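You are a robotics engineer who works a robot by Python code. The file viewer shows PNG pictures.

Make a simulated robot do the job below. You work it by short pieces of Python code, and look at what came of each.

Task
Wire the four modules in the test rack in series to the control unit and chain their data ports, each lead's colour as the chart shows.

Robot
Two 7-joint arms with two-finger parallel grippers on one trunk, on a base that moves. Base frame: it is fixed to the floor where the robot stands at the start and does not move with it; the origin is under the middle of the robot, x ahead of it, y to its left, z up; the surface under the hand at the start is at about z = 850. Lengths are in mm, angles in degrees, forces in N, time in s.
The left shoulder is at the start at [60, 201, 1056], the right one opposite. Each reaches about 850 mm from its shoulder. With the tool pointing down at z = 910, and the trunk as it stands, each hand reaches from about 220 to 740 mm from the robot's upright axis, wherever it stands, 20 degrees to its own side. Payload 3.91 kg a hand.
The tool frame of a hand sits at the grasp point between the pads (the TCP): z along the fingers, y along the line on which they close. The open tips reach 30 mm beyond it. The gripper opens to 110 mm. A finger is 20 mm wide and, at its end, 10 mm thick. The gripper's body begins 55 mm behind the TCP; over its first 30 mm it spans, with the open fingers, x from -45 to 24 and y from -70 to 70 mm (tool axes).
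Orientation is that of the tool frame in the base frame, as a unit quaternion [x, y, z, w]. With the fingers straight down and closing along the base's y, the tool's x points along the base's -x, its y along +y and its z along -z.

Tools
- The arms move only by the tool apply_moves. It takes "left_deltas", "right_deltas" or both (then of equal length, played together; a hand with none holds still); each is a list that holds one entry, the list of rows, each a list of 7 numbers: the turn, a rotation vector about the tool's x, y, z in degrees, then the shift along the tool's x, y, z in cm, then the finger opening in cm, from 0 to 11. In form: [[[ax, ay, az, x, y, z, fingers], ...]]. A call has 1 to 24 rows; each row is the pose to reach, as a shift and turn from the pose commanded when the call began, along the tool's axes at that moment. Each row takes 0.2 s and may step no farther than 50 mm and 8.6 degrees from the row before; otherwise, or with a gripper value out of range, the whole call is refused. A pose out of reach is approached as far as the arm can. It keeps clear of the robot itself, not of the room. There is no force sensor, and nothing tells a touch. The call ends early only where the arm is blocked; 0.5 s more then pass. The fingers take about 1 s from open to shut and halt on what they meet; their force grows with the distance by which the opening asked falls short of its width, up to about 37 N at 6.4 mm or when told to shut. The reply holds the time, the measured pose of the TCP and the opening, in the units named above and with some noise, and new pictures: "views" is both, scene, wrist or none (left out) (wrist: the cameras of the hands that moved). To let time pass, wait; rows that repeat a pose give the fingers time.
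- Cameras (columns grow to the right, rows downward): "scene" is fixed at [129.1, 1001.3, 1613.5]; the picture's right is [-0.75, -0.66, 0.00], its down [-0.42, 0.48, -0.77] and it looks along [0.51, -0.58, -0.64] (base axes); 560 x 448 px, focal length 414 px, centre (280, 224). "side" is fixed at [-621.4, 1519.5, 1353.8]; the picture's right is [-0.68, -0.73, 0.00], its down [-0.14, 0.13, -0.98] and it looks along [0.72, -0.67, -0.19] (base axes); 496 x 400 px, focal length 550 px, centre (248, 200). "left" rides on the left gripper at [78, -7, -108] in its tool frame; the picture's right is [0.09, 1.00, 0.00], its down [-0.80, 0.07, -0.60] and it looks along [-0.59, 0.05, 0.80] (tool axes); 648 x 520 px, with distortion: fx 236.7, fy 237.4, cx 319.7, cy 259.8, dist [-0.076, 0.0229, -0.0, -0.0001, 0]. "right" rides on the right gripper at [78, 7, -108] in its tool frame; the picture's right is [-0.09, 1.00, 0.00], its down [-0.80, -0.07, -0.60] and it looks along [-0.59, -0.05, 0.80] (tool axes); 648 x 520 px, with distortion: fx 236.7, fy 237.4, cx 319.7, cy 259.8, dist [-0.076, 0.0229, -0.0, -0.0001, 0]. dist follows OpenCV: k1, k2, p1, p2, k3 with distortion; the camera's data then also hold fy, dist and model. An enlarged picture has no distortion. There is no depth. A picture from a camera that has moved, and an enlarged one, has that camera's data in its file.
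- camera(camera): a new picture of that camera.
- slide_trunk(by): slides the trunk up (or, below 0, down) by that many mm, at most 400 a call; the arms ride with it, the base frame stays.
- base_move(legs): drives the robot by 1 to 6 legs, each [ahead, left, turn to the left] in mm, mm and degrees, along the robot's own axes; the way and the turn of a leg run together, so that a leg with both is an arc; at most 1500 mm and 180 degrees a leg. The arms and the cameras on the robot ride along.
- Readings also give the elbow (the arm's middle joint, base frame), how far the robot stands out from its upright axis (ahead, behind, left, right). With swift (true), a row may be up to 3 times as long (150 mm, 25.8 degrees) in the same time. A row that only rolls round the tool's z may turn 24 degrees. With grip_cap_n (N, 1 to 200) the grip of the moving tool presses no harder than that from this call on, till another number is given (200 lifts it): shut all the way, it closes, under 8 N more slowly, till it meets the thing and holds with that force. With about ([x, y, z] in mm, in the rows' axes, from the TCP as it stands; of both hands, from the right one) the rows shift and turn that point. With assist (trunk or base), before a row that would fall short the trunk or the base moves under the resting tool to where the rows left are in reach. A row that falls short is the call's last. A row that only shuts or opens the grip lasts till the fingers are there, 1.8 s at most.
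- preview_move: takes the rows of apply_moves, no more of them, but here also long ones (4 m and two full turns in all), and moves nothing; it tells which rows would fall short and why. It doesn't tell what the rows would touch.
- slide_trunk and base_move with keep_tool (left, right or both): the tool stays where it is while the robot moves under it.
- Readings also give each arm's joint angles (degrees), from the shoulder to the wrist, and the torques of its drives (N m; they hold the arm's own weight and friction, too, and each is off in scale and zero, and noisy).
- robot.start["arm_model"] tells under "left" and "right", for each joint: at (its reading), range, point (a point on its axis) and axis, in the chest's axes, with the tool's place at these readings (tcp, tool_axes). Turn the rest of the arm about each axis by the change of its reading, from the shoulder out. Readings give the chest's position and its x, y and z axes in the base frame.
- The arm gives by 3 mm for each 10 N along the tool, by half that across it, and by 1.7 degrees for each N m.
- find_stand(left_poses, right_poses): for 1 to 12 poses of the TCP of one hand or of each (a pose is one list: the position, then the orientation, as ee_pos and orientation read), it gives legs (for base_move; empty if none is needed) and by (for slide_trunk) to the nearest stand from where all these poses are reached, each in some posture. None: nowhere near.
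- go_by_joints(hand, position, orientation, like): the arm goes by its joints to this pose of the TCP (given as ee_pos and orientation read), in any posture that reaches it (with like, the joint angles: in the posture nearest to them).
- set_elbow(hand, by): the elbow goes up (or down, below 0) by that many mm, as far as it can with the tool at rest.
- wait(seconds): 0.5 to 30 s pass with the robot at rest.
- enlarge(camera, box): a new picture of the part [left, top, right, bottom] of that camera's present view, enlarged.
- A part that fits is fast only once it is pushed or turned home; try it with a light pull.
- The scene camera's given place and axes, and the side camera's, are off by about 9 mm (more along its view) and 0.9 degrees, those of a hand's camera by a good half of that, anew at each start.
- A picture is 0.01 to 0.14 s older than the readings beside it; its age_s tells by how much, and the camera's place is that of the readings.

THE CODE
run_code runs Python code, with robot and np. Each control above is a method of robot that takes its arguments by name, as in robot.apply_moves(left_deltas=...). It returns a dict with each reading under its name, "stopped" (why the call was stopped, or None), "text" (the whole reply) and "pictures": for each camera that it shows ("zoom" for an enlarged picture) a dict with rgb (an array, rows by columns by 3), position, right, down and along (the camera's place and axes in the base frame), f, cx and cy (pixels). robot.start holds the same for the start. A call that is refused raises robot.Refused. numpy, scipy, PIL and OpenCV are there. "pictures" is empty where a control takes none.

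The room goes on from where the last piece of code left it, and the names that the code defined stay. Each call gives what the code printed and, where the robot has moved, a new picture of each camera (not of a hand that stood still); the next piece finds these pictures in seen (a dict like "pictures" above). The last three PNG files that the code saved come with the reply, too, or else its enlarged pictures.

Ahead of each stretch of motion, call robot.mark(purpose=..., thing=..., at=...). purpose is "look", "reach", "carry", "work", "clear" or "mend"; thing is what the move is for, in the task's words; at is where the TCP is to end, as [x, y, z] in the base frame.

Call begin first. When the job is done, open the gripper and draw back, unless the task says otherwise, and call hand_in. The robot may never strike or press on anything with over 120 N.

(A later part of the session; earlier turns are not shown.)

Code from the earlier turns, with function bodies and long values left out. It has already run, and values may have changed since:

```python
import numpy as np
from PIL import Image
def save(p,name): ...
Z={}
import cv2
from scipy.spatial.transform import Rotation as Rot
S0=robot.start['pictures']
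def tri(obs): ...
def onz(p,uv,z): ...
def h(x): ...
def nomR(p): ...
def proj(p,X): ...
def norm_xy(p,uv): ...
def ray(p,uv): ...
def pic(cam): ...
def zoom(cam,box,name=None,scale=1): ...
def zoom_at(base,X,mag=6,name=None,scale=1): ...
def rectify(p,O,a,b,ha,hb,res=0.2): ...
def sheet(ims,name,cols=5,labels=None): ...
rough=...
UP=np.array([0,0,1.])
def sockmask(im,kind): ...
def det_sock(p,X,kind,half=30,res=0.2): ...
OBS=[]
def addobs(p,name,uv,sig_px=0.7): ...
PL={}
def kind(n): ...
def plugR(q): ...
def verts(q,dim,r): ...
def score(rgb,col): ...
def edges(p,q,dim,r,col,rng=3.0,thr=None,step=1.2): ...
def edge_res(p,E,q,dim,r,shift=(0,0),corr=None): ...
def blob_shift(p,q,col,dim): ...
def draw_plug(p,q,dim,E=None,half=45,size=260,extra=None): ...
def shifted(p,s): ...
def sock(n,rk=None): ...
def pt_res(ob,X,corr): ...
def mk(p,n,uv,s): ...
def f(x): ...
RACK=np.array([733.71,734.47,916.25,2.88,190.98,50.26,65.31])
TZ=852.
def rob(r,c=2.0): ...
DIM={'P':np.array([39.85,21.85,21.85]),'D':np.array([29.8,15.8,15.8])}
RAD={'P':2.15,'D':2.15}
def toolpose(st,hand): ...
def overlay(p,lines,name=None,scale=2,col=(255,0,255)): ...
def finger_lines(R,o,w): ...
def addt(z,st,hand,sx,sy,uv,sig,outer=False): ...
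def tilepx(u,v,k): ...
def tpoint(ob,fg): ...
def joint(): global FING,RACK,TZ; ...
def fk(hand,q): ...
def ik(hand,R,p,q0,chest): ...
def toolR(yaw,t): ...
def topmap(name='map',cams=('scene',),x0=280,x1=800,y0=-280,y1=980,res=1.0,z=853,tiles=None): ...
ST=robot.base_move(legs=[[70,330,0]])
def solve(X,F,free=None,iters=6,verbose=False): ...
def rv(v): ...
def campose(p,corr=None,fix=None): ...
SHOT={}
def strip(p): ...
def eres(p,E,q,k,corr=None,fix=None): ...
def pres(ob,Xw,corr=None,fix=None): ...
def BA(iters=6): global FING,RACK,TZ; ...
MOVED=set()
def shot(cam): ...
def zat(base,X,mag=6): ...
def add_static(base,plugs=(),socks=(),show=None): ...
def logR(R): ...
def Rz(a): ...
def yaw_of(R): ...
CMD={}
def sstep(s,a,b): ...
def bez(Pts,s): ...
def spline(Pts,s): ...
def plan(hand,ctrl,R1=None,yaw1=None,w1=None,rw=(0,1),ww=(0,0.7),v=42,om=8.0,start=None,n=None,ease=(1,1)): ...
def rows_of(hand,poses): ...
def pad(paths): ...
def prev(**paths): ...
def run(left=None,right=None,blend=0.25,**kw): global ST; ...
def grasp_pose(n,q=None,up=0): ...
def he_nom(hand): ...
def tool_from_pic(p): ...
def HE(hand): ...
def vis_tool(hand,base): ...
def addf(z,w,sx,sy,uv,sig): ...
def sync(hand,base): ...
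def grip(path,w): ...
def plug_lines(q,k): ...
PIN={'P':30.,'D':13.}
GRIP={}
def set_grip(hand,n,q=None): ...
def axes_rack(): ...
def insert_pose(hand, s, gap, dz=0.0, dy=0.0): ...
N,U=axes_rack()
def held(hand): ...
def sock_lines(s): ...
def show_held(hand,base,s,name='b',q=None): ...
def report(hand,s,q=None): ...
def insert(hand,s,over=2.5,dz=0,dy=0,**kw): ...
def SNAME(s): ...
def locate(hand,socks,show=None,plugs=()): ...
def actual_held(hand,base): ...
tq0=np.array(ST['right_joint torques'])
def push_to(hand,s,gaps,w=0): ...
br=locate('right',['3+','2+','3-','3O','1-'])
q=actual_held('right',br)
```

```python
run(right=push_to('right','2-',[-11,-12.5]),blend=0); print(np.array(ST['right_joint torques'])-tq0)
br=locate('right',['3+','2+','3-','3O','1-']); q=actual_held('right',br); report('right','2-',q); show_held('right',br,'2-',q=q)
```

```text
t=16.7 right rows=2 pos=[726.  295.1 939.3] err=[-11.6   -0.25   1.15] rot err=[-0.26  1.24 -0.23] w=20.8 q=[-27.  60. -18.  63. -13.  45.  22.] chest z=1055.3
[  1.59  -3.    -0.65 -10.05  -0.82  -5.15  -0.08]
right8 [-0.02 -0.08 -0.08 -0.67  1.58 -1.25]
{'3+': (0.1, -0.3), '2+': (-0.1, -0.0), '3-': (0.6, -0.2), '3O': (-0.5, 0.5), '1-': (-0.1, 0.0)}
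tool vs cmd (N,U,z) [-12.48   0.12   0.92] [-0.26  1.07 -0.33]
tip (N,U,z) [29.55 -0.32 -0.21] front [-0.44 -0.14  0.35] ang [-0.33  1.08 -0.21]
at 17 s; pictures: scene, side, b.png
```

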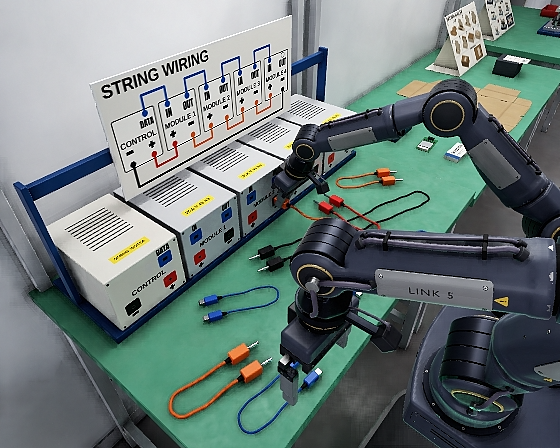

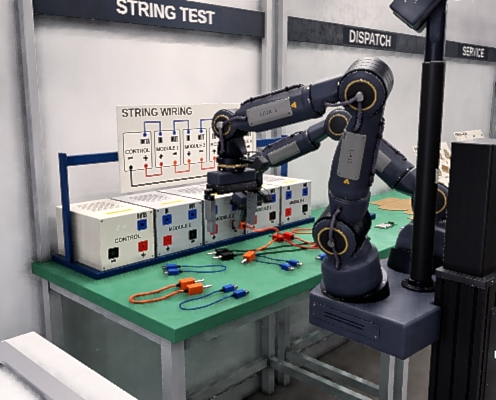

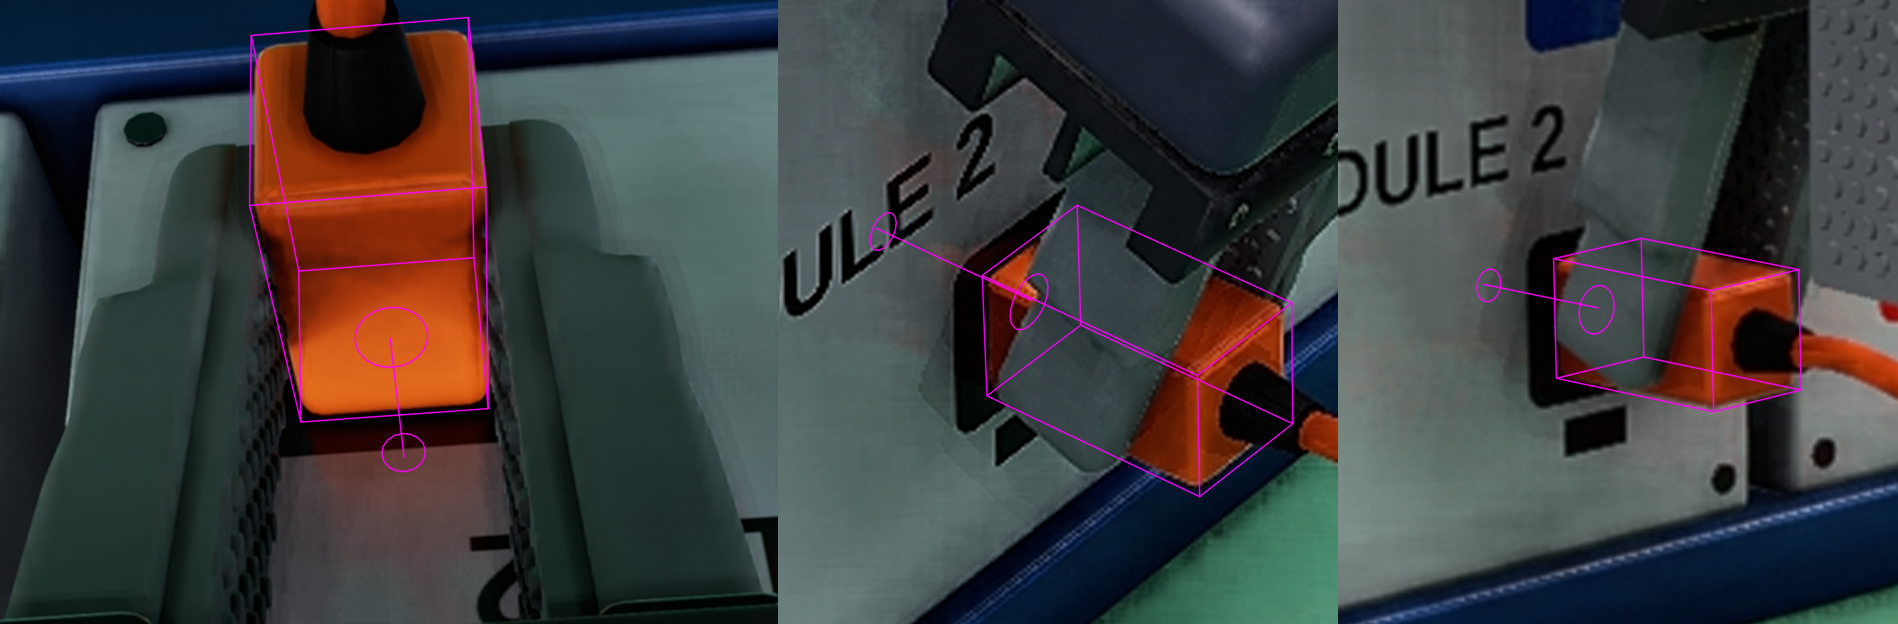

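```python
robot.mark(purpose='work',thing='light pull on the orange plug',at=list(map(float,insert_pose('right','2-',0.5)[1])))
run(right=push_to('right','2-',[-6,0,3.5]),blend=0); print(np.array(ST['right_joint torques'])-tq0)
br=locate('right',['3+','2+','3-','3O','1-']); q=actual_held('right',br); report('right','2-',q)
# where does the second plug lie?
zoom_at(S0['side'],[520,480,860],4,'a',2); zoom_at(S0['scene'],[600,400,860],3,'b',2);
```

```text
t=17.5 right rows=3 pos=[725.  294.6 937.1] err=[ 3.38  0.01 -1.05] rot err=[ 0.02  0.08 -0.3 ] w=20.8 q=[-28.  58. -18.  66. -13.  42.  23.] chest z=1056.5
[-2.02 -0.87  1.34  0.48  0.39  0.38 -0.05]
right9 [-0.1  -0.03 -0.02 -1.86  0.77 -0.99]
{'3+': (0.0, -0.3), '2+': (-0.0, -0.1), '3-': (0.5, -0.1), '3O': (-0.4, 0.4), '1-': (-0.0, -0.0)}
tool vs cmd (N,U,z) [ 3.12  0.18 -0.06] [ 0.02 -0.03 -0.37]
tip (N,U,z) [29.63 -0.21 -0.02] front [-0.37 -0.01 -0.04] ang [-0.37 -0.03  0.01]
at 17 s; pictures: scene, left, side, a.png, b.png
```

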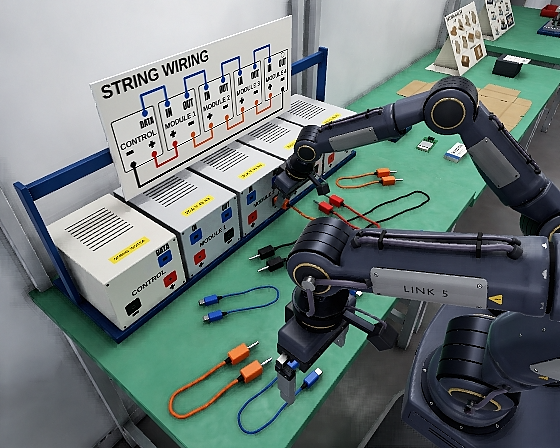

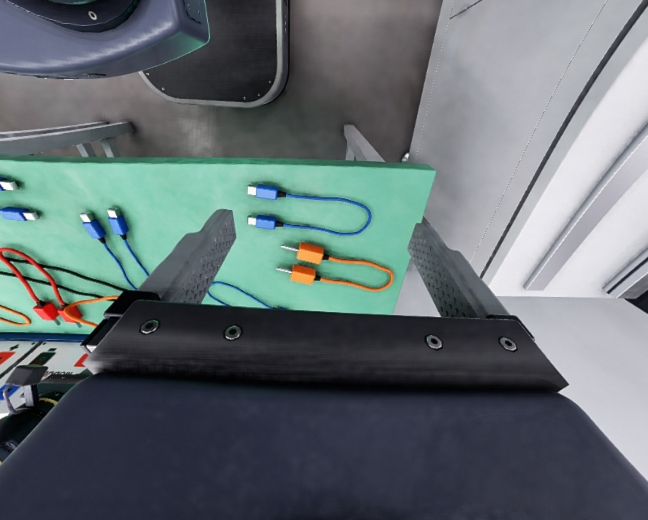

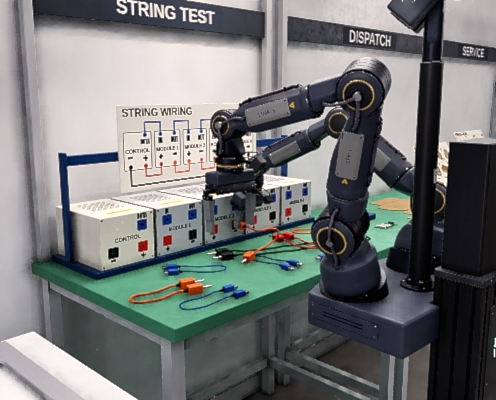

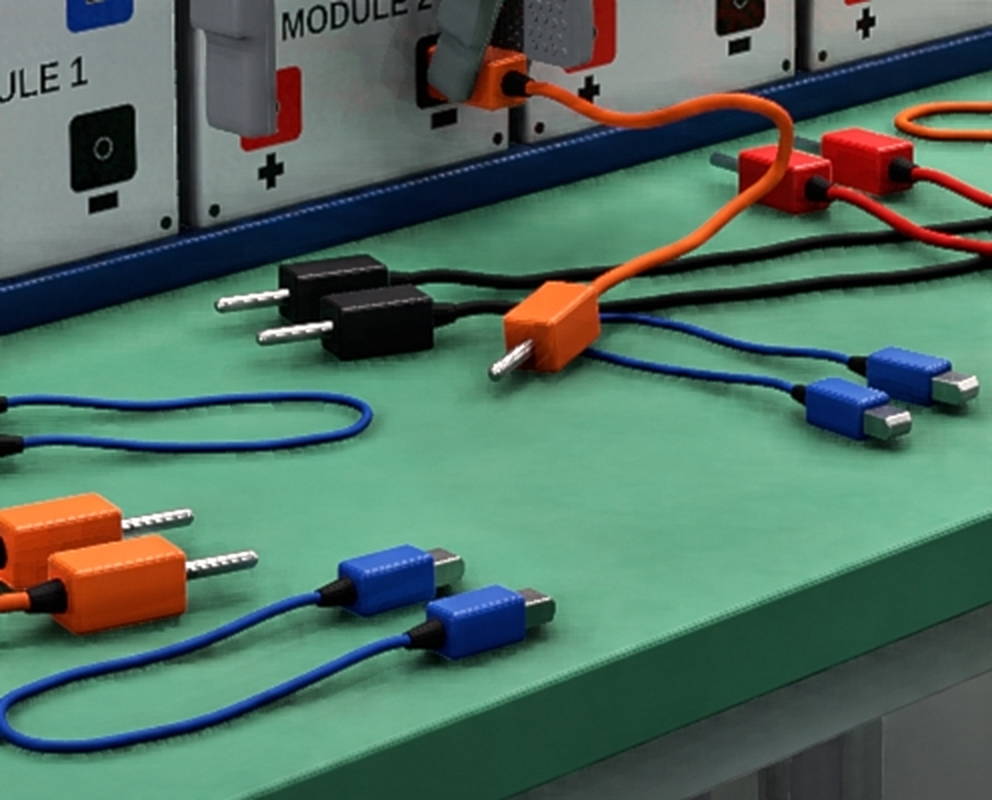

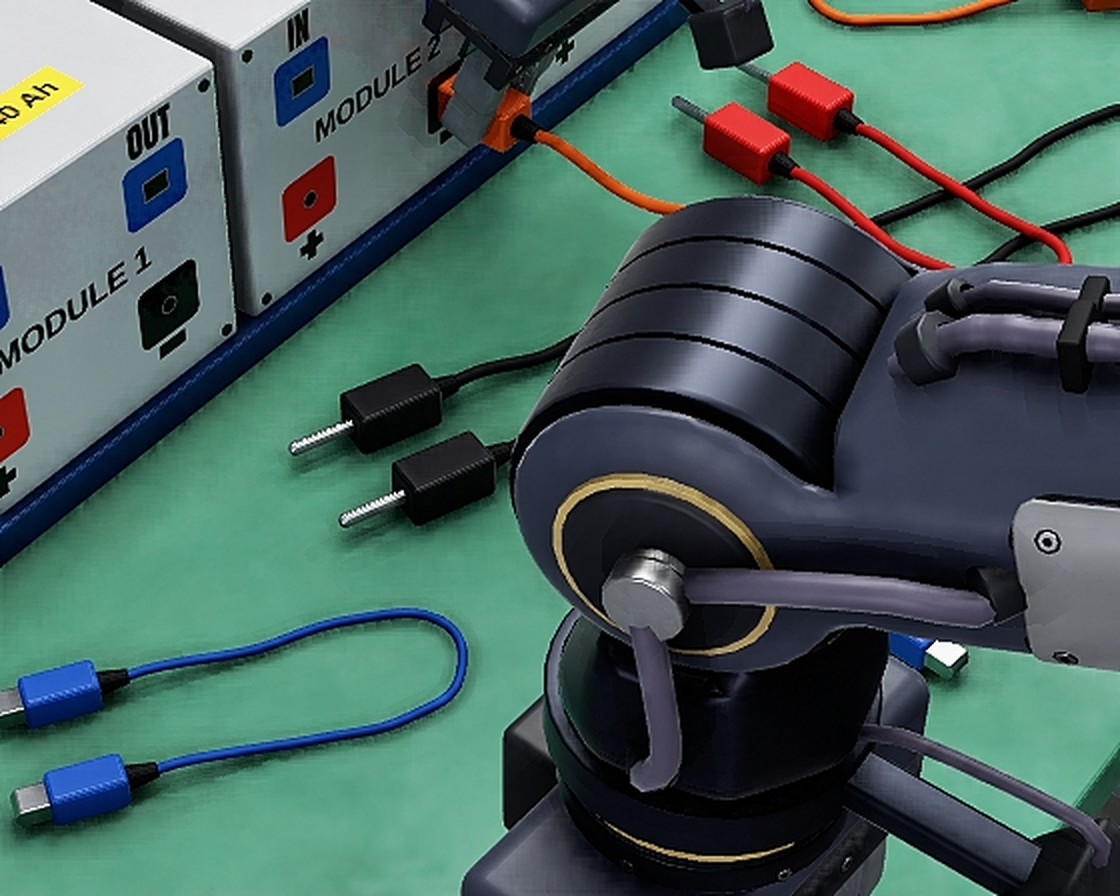

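```python
def lowest(q,k):
    R=plugR(q); z=(verts(q,DIM[k],RAD[k])[:,2]).min()-RAD[k]-0.07
    tip=q[:3]+R[:,0]*(DIM[k][0]/2+PIN[k]-2); return min(z,tip[2]-(3 if k=='P' else 4.5))
def fit_plug(n,views,q0,pts=(),table=0.5,prior=(8,8,8,10,10,10),rngs=(4,2.5,1.5),show='a',quiet=False):
    k=kind(n); X={'q':np.array(q0,float)}; q0=np.array(q0,float)
    for rng in rngs:
        Es=[edges(z,X['q'],DIM[k],RAD[k],n[0],rng=rng) for z in views]
        F=[(['q'],lambda q:(q-q0)/np.array(prior),None)]
        if table: F.append((['q'],lambda q:np.array([(lowest(q,k)-TZ)/table]),None))
        for z,E in zip(views,Es):
            sg=0.5 if z['cam'] in('left','right') else 0.8
            if len(E): F.append((['q'],lambda q,z=z,E=E,sg=sg:eres(z,E,q,k)/sg,(0.25*rng)/sg*0.8))
        for z,uv,xl in pts: F.append((['q'],lambda q,z=z,uv=uv,xl=xl:(proj(z,q[:3]+plugR(q)[:,0]*xl)-uv)/1.0,None))
        sd=solve(X,F,iters=8)
    q=X['q']; res=[np.abs(eres(z,E,q,k)) for z,E in zip(views,Es)]
    if not quiet: print(n,q,'sd',sd['q'],'low',round(lowest(q,k)-TZ,1),[(len(r),round(float(np.median(r)),2)) for r in res if len(r)])
    if show: sheet([draw_plug(z,q,DIM[k],E,half=58 if k=='P' else 40,size=480,extra=[q[:3]+plugR(q)[:,0]*(DIM[k][0]/2+PIN[k]),q[:3]-plugR(q)[:,0]*(DIM[k][0]/2+TAIL[k])]) for z,E in zip(views,Es)],show,3)
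    fit_plug.score=sum((r<0.4).sum() for r in res)
    return q
TAIL={'P':12.,'D':12.}
za=Z['a']
T=onz(za,(495/2,373/2),TZ+4); Bk=onz(za,(597/2,283/2),TZ+20); d=T-Bk; print(T,Bk,np.linalg.norm(d)); d/=np.linalg.norm(d)
q0=np.r_[T-d*50,np.degrees(np.arctan2(d[1],d[0])),-np.degrees(np.arcsin(d[2])),0]
zs=zoom_at(S0['side'],q0[:3],6)
q=fit_plug('O2a',[zs],q0,pts=[(za,np.array([495/2,373/2]),48.5),(za,np.array([597/2,283/2]),-32)],prior=(30,30,8,20,10,15))
```

```text
[563.7 442.2 853.3] [584.88 368.79 869.3 ] 78.06177853438689
O2a [569.05 405.44 865.14 107.66  10.29 -13.81] sd [1.51 1.41 0.66 0.81 0.81 3.31] low 0.0 [(80, 1.11)]
at 17 s; pictures: a.png
```

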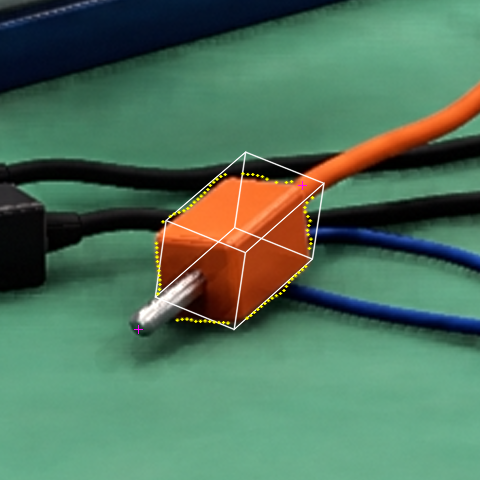

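```python
q=fit_plug('O2a',[zs],[570,402,864,112,8,0],pts=[(za,np.array([494/2,374/2]),48.5),(za,np.array([530/2,346/2]),20)],prior=(30,30,8,20,10,8),rngs=(5,4,2.5,1.5))
```

```text
O2a [570.68 405.88 862.64 109.69   7.41  -0.42] sd [1.47 1.38 0.62 0.67 0.66 2.25] low 0.1 [(81, 0.29)]
at 17 s; pictures: a.png
```

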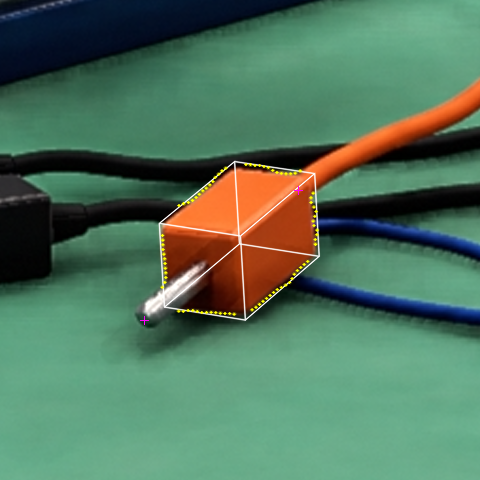

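```python
PL['O2a']=q.copy(); MOVED.add('O2a'); MOVED.add('B2b'); MOVED.add('B2a')
def release_rows(hand,s,w=None):
    k=kind(GRIP[hand]['n']); R,p=insert_pose(hand,s,0.3); a=dict(R=R,p=p,w=0,yaw=yaw_of(R)); b=dict(a,w=w or (36. if k=='P' else 30.)); return [a,b]
Rg,pg=grasp_pose('O2a',up=38)
rel=release_rows('right','2-'); c=rel[-1]
path=rel+plan('right',[c['p']-c['R'][:,2]*45,(c['p']+pg)/2+[-10,0,70],pg+[0,0,40],pg],Rg,110,35.,rw=(0.12,0.97),start=c)
r=prev(right=path)
if 'every row' in r['text']:
    robot.mark(purpose='reach',thing='orange lead, second plug',at=list(map(float,grasp_pose('O2a')[1])))
    run(right=path)
    br=shot('right'); add_static(br,['Kb','Ka','B1a','B1b','O3a','B4a'],[],'b'); sync('right',br)
    q=fit_plug('O2a',[zat(br,PL['O2a'][:3],3),zoom_at(S0['side'],PL['O2a'][:3],6)],PL['O2a'],table=2)
```

```text
{'right': 18} every row is in reach
t=21.8 right rows=18 pos=[572.4 401.8 926.5] err=[-0.59  2.4   0.62] rot err=[-0.04  0.22 -0.28] w=35.8 q=[-16.  57.  18.  75. -22.  59. -68.] chest z=1056.4
right10 [-0.12  0.03 -0.09 -1.23 -0.86  0.47]
sync right [ 0.29 -0.19  0.81] [-0.14  0.14 -0.36]
O2a [569.26 407.23 863.35 109.96   8.05   1.54] sd [0.13 0.18 0.16 0.38 0.76 0.84] low 0.4 [(81, 0.13), (80, 0.24)]
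at 22 s; pictures: scene, right, side, b.png, a.png
```

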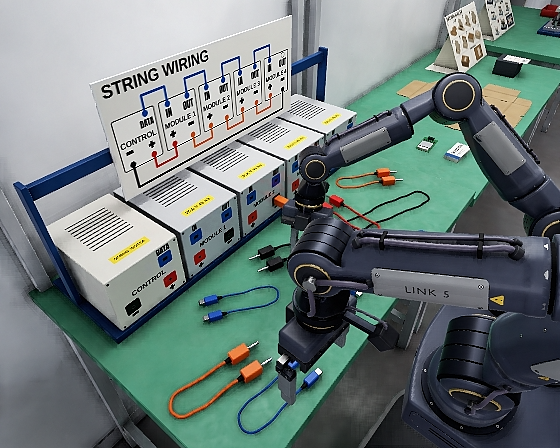

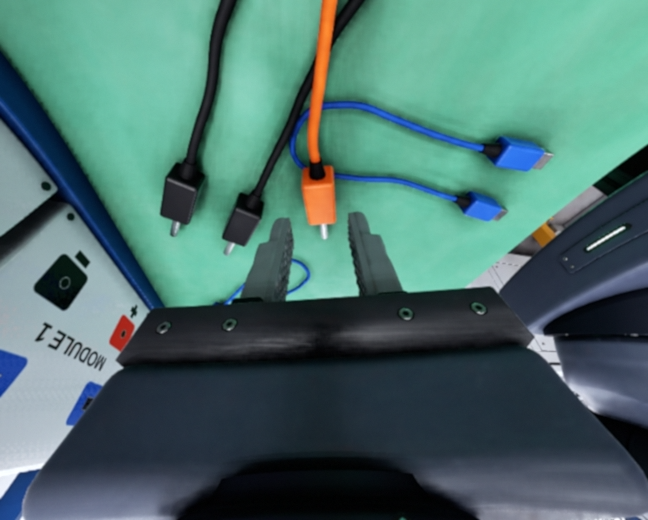

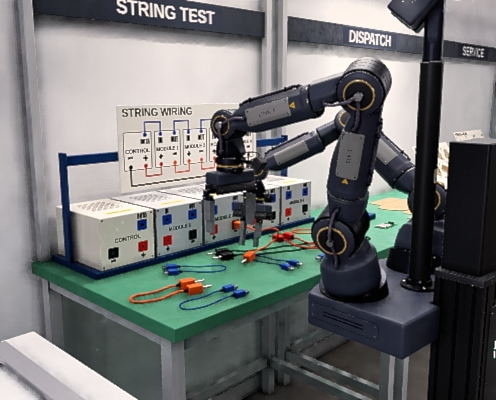

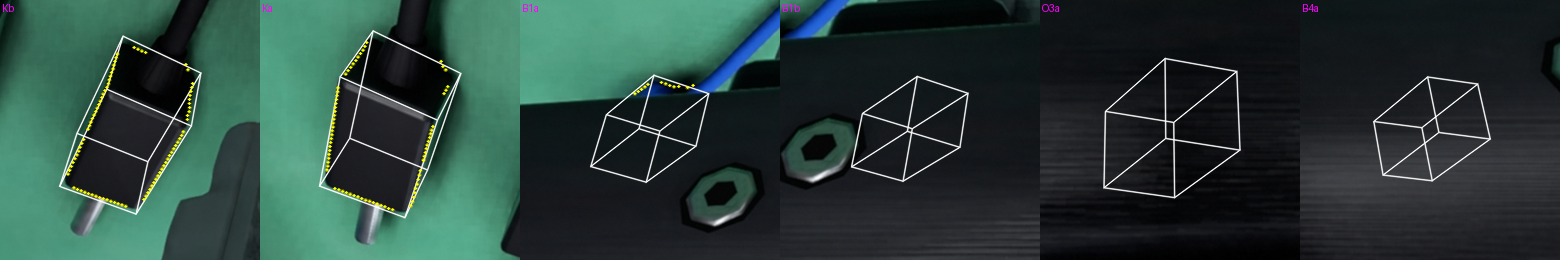

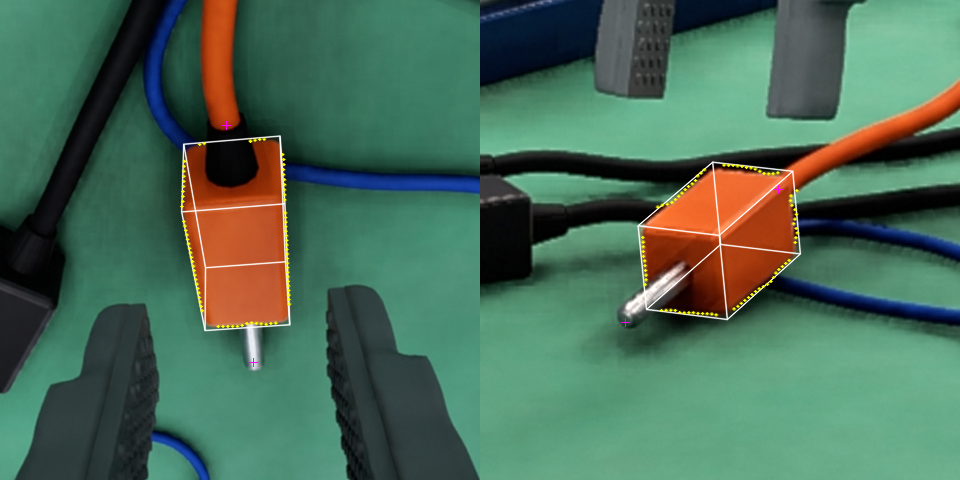

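```python
def do_grasp(hand,n,q=None,dz=0.):
    Rg,pg=grasp_pose(n,q); pg=pg+[0,0,dz]
    path=plan(hand,[pg],Rg,v=14)
    run(**{hand:path+[path[-1]]+[dict(path[-1],w=0)]},blend=0)
def fit_held(hand,n,q0,others=(),show='a',prior=(0.6,0.6,0.6,0.5,2,0.7),base=None):
    b=base or shot(hand); c=CMD[hand]
    if base is None:
        # put the camera where the commanded pose says
        Rh,th=HE(hand); R,o=campose(b); SHOT[b['shot']]=np.r_[logR(c['R']@Rh@R.T),c['p']+c['R']@th-o]
    return b,fit_plug(n,[zat(b,q0[:3],4)]+[zoom_at(S0[cam],q0[:3],6) for cam in others],q0,table=0,prior=prior,rngs=(2,1.2),show=show)
PL['O2a']=q.copy()
do_grasp('right','O2a')
q0=PL['O2a'].copy(); q0[5]=0
br,q=fit_held('right','O2a',q0,['side'])
```

```text
t=23.8 right rows=7 pos=[571.8 402.9 888.6] err=[ 0.29  1.87 -0.06] rot err=[0.32 0.1  0.48] w=20.5 q=[-16.  60.  17.  76. -23.  54. -69.] chest z=1056.4
O2a [569.45 406.96 863.17 109.78   8.53   0.05] sd [0.12 0.21 0.18 0.32 0.75 0.55] low 0.3 [(77, 0.14), (59, 0.37)]
at 24 s; pictures: scene, right, side, a.png
```

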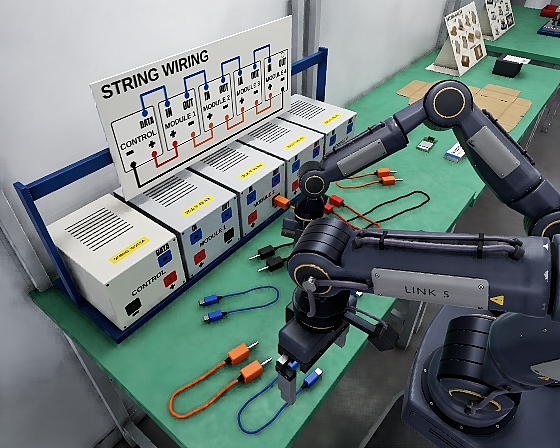

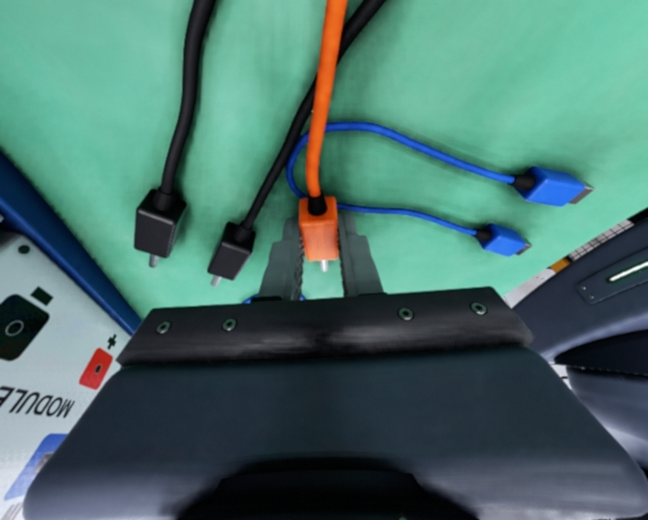

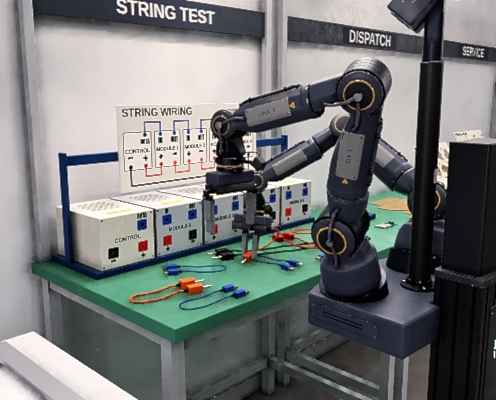

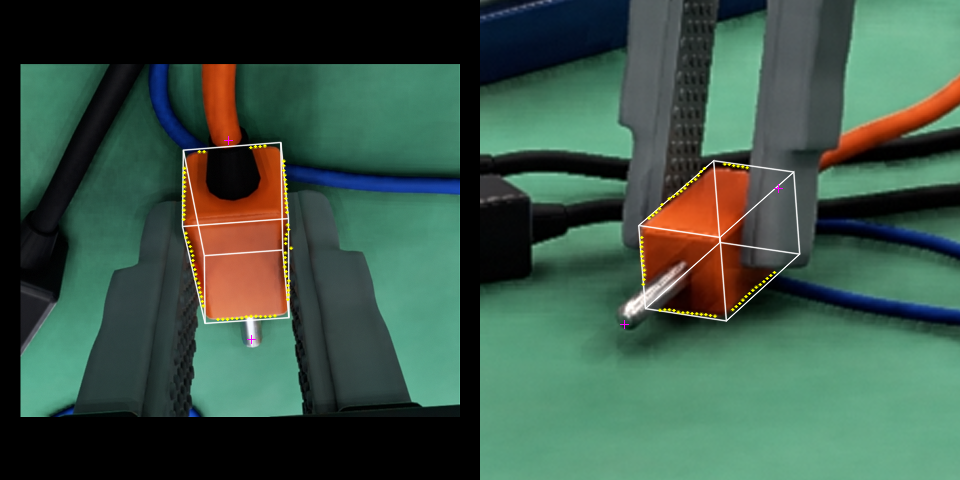

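```python
MASK={'right':np.array([(113,362),(148,308),(248,298),(283,213),(357,210),(387,290),(497,284),(537,345),(648,488),(648,520),(18,520)],np.float32),
      'left':np.array([(78,372),(123,293),(250,297),(283,210),(355,210),(388,310),(522,313),(572,390),(648,468),(648,520),(0,520),(0,458)],np.float32)}
USED=set(['2-'])
def visible_socks(b):
    N,U=axes_rack(); out=[]; R,o=campose(b)
    for n in rough:
        if n in USED: continue
        X=np.array([sock(n)+U*a*19+UP*c*17 for a in(-1,1) for c in(-1,1)]); Y=(X-o)@R
        if (Y[:,2]<30).any() or (np.abs(Y[:,:2]/Y[:,2:])>1.6).any(): continue
        uv=proj(b,X)
        if uv.min()<2 or uv[:,0].max()>646 or uv[:,1].max()>518: continue
        if any(cv2.pointPolygonTest(MASK[b['cam']],(float(u),float(v)),False)>=0 for u,v in uv): continue
        out.append(n)
    return out
def locate(hand,socks=None,show=None,plugs=()):
    b=shot(hand); n0=len(OBS); add_static(b,plugs,visible_socks(b) if socks is None else socks,show)
    print({ob['name']:tuple(np.round(pres(ob,sock(ob['name'])),1).tolist()) for ob in OBS[n0:]})
    return b
def go(hand,path,purpose,thing,at,**kw):
    r=prev(**{hand:path})
    if 'every row' not in r['text']: raise RuntimeError('out of reach')
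    robot.mark(purpose=purpose,thing=thing,at=list(map(float,at))); return run(**{hand:path},**kw)
set_grip('right','O2a',q)
Ri,pi_=insert_pose('right','3+',38); c=CMD['right']['p']
path=plan('right',[c+[0,0,65],[585,310,985],[615,215,965],pi_-N*35+[0,0,3],pi_],Ri,2.7,rw=(0.08,0.9))
go('right',path,'carry','orange lead to module 3 plus',insert_pose('right','3+',0)[1])
br=locate('right'); sync('right',br); report('right','3+'); show_held('right',br,'3+')
```

```text
grip [ 0.05 -0.09 26.25] [ 0.08  0.48 -0.18]
{'right': 17} every row is in reach
t=27.6 right rows=17 pos=[691.6 203.5 937.7] err=[-0.21  0.55 -0.61] rot err=[ 0.2  -0.25  0.05] w=20.5 q=[-22.  48. -19.  82. -14.  34.  15.] chest z=1056.4
right12 [-0.06  0.11  0.03 -1.38  0.16 -0.99]
{'2+': (0.1, 0.0), '2I': (-0.0, -0.1), '3-': (-0.0, 0.1), '4+': (-0.0, -0.1)}
sync right [-0.08  0.32 -1.43] [ 0.04 -0.18  0.04]
tip (N,U,z) [-8.01  0.56 -1.33] front [-38.     0.53  -1.46] ang [ 0.05 -0.25  0.08]
at 28 s; pictures: scene, right, side, b.png
```

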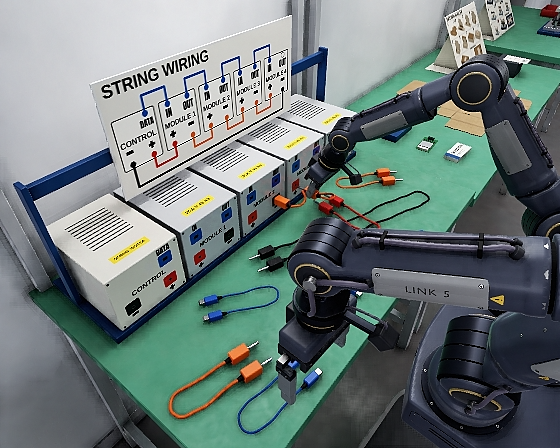

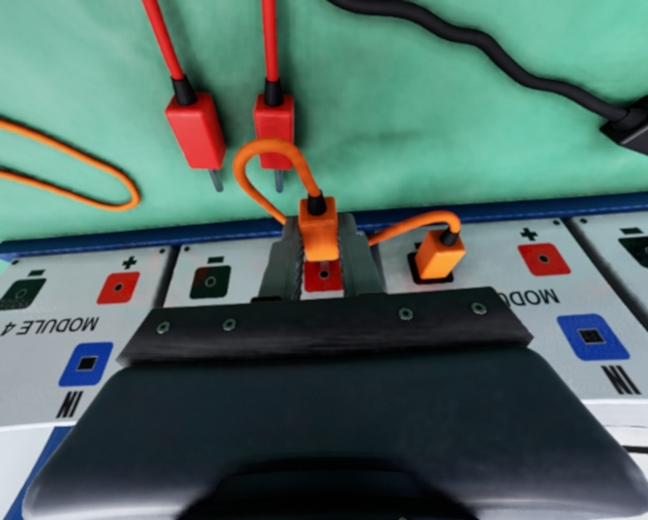

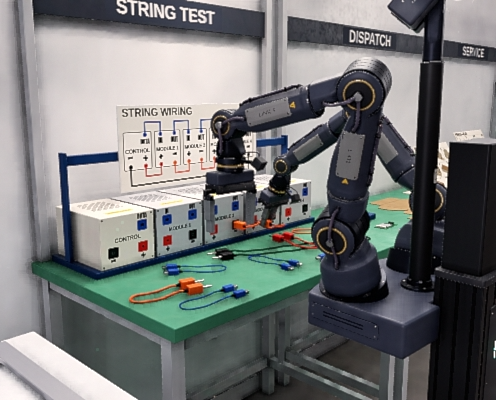

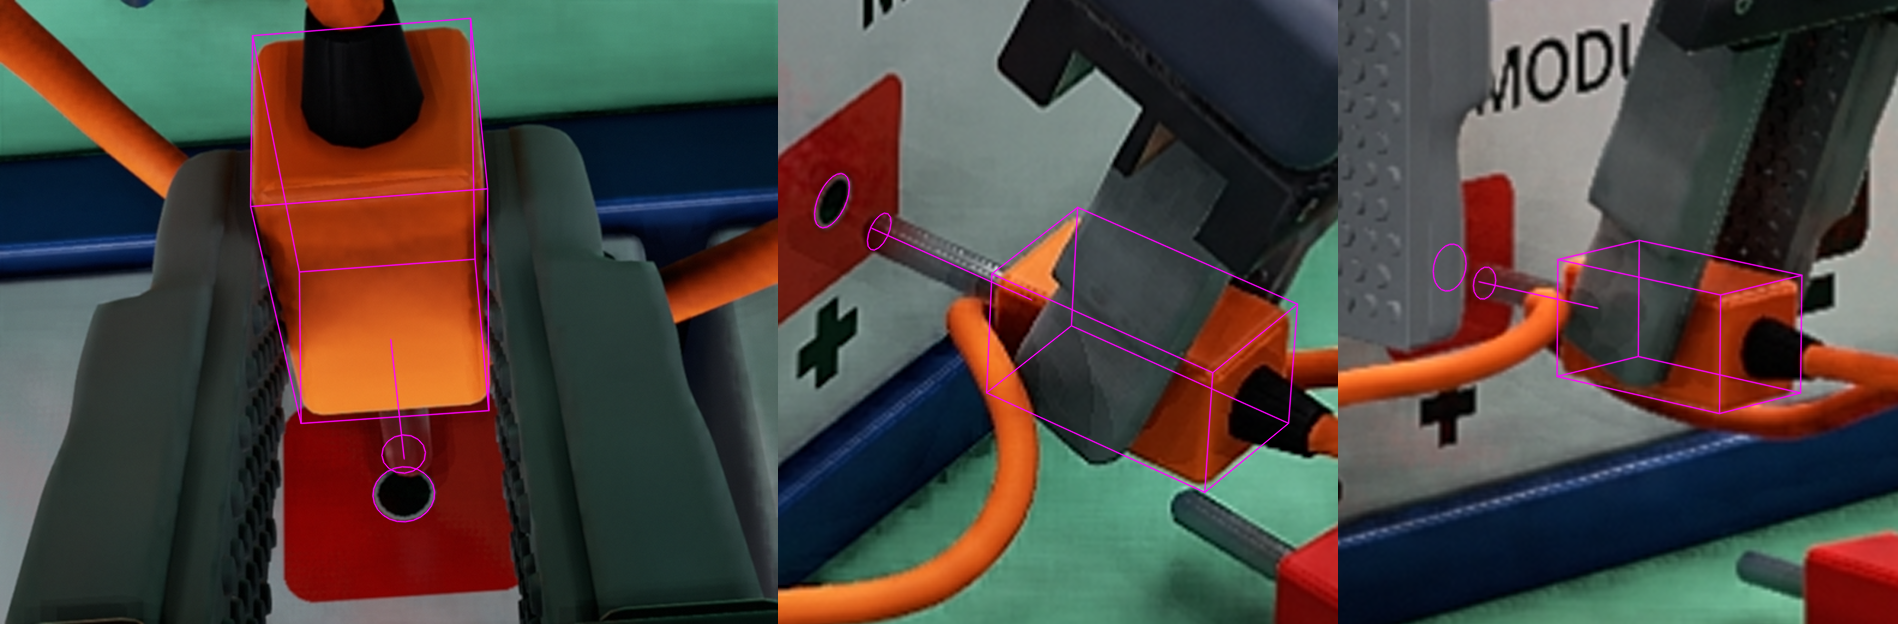

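```python
X=np.array([680,230,905.]); zoom_at(S0['scene'],X,5,'a',2); zoom_at(S0['side'],X,6,'b',2); zoom('right',[215,120,480,300],'c',1.6);
```

```text
at 28 s; pictures: a.png, b.png, c.png
```

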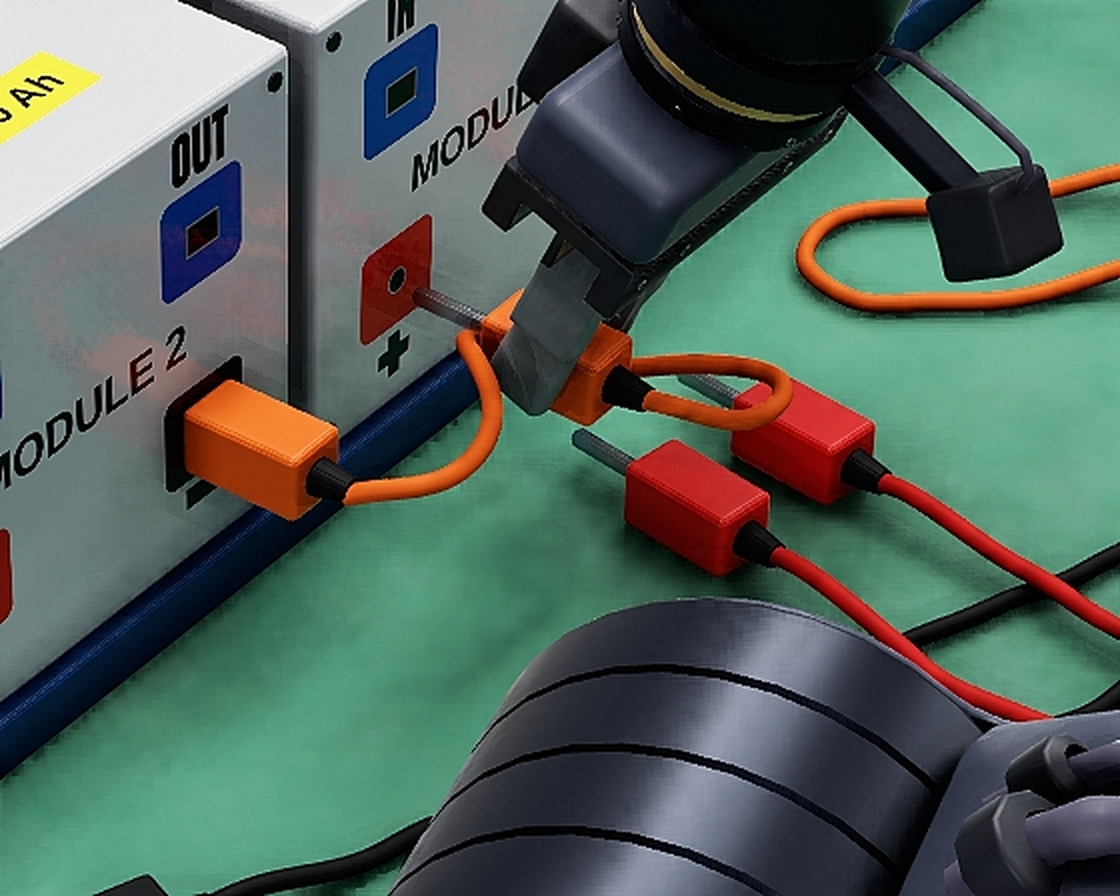

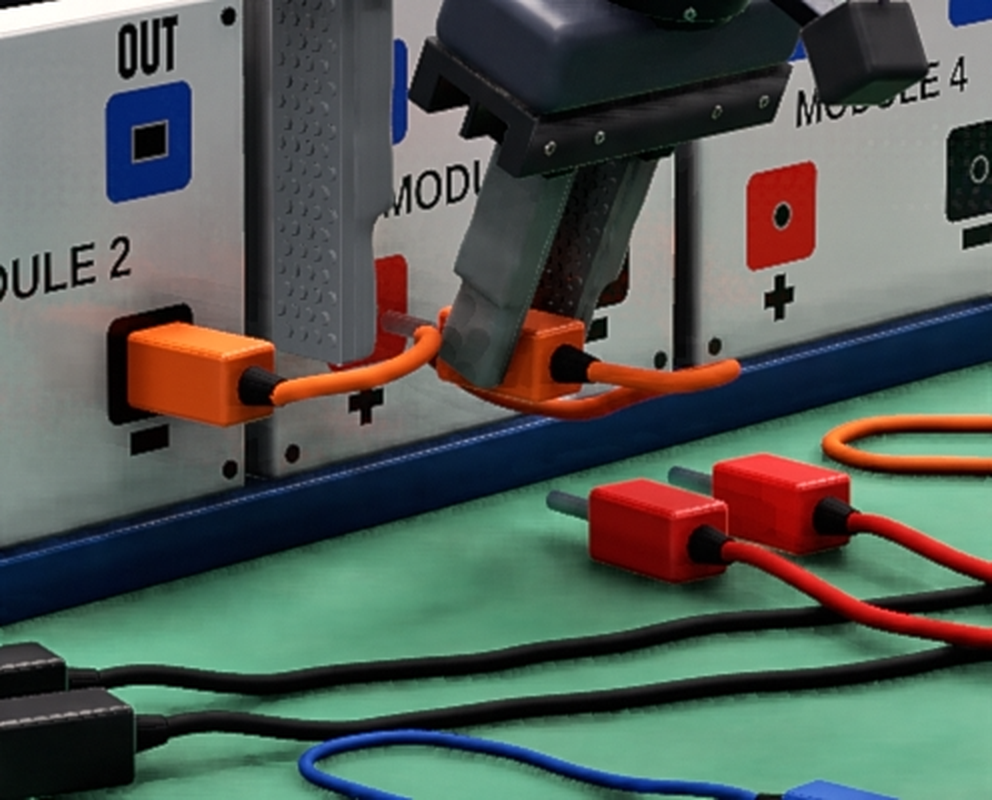

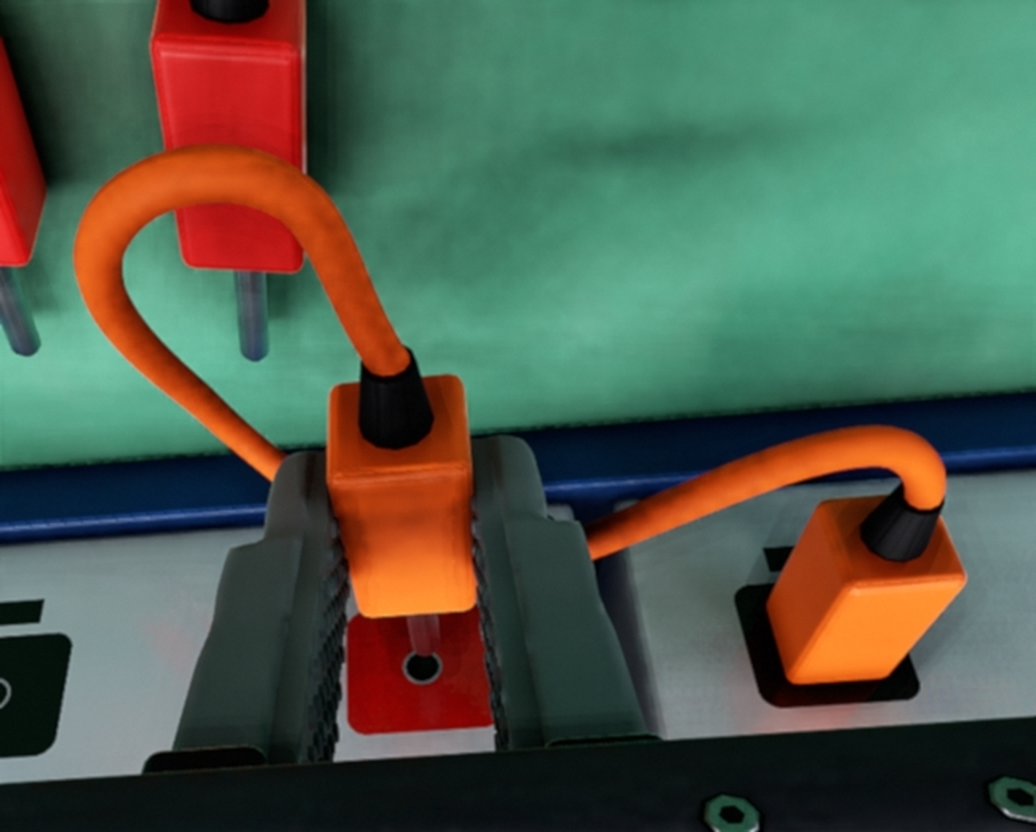

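```python
c=CMD['right']['p']; p1=c-N*45+UP*55-U*20
path=plan('right',[c-N*12+UP*35,p1],toolR(2.7,12),v=22)
go('right',path,'mend','orange cable hooked on the finger',p1)
X=np.array([660,230,925.]); zoom_at(S0['scene'],X,4,'a',2); zoom_at(S0['side'],X,5,'b',2);
```

```text
{'right': 6} every row is in reach
t=29.3 right rows=6 pos=[649.5 182.2 993.4] err=[1.82 0.9  1.68] rot err=[0.13 0.17 0.43] w=20.5 q=[-22.  40. -17.  80. -12.  53.  10.] chest z=1056.4
at 29 s; pictures: scene, right, side, a.png, b.png
```

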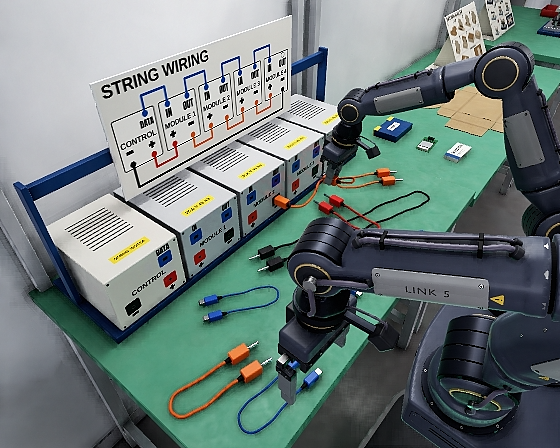

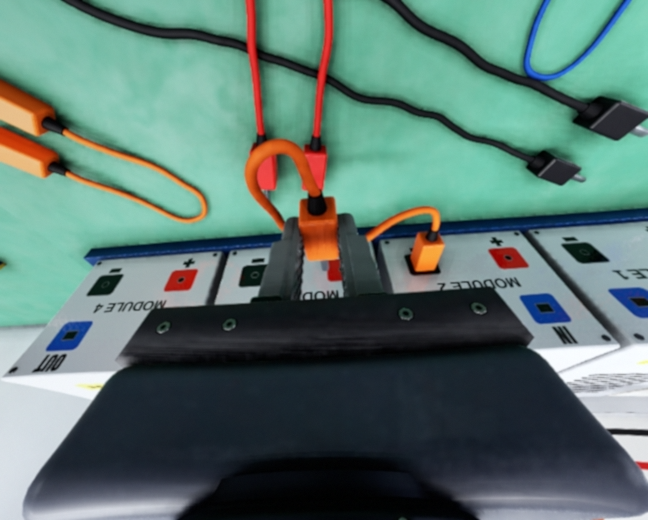

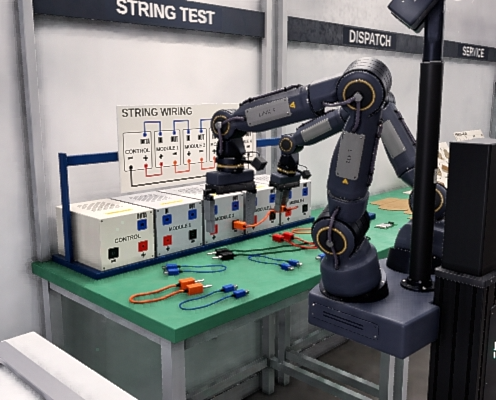

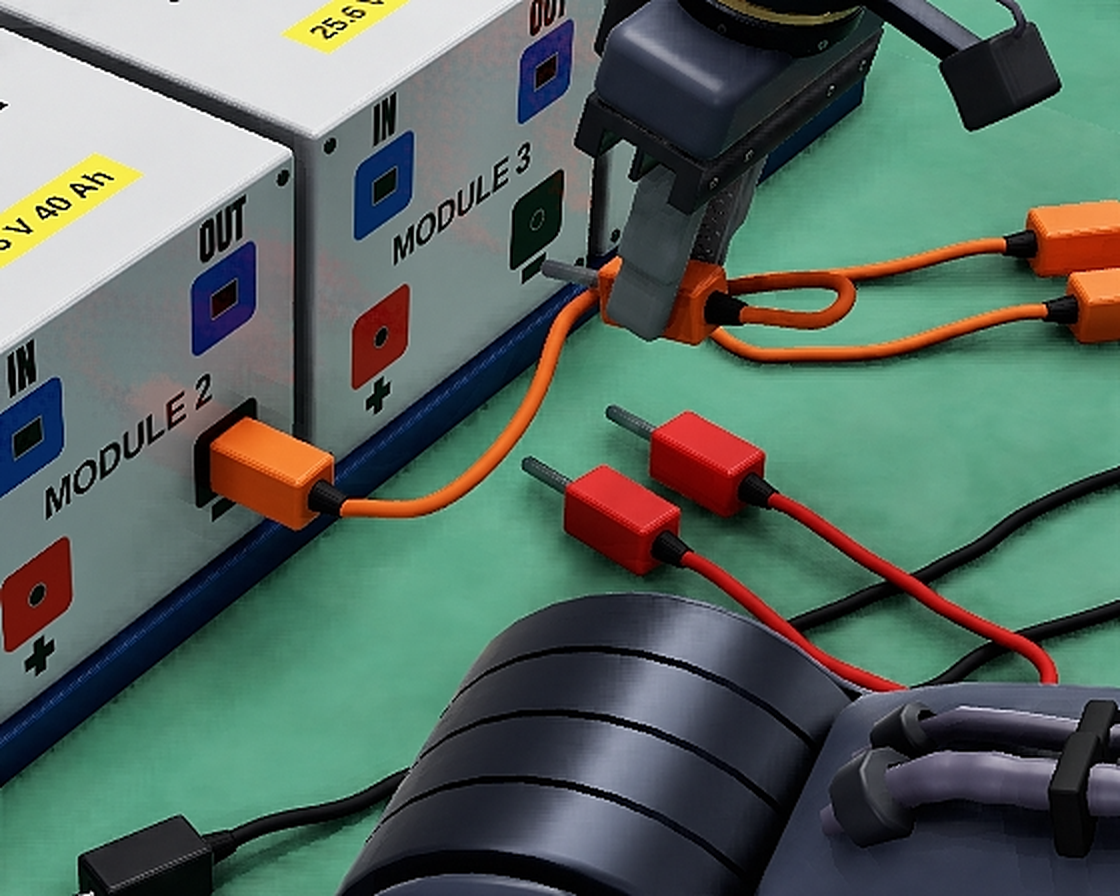

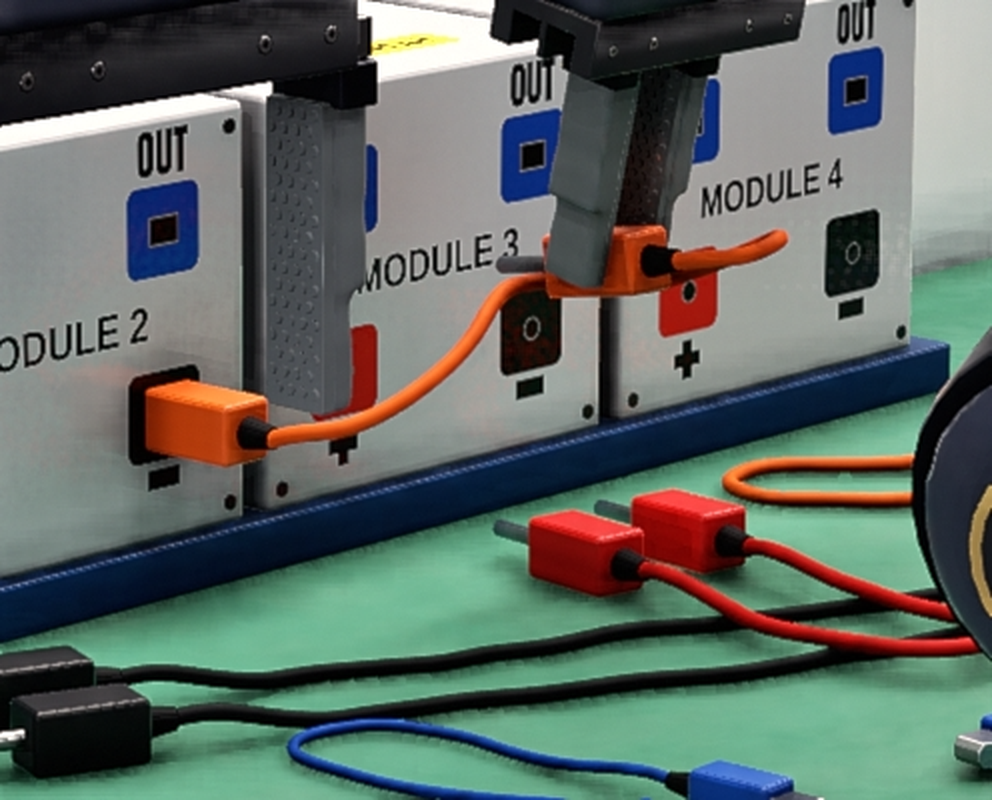

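```python
c=CMD['right']['p']; p1=np.array([585,322,902.])
path=plan('right',[[610,230,990],[583,320,985],p1+[0,0,40],p1],toolR(68,22),68,rw=(0,0.7),v=30)
go('right',path,'mend','twisted orange cable',p1)
X=np.array([630,290,900.]); zoom_at(S0['scene'],X,4,'a',2); zoom_at(S0['side'],X,5,'b',2);
```

```text
{'right': 13} every row is in reach
t=32.2 right rows=13 pos=[585.  322.1 902.7] err=[0.  0.1 0.7] rot err=[ 0.12  0.11 -0.07] w=20.5 q=[-11.  47.   8.  94. -14.  33. -42.] chest z=1056.4
at 32 s; pictures: scene, right, side, a.png, b.png
```

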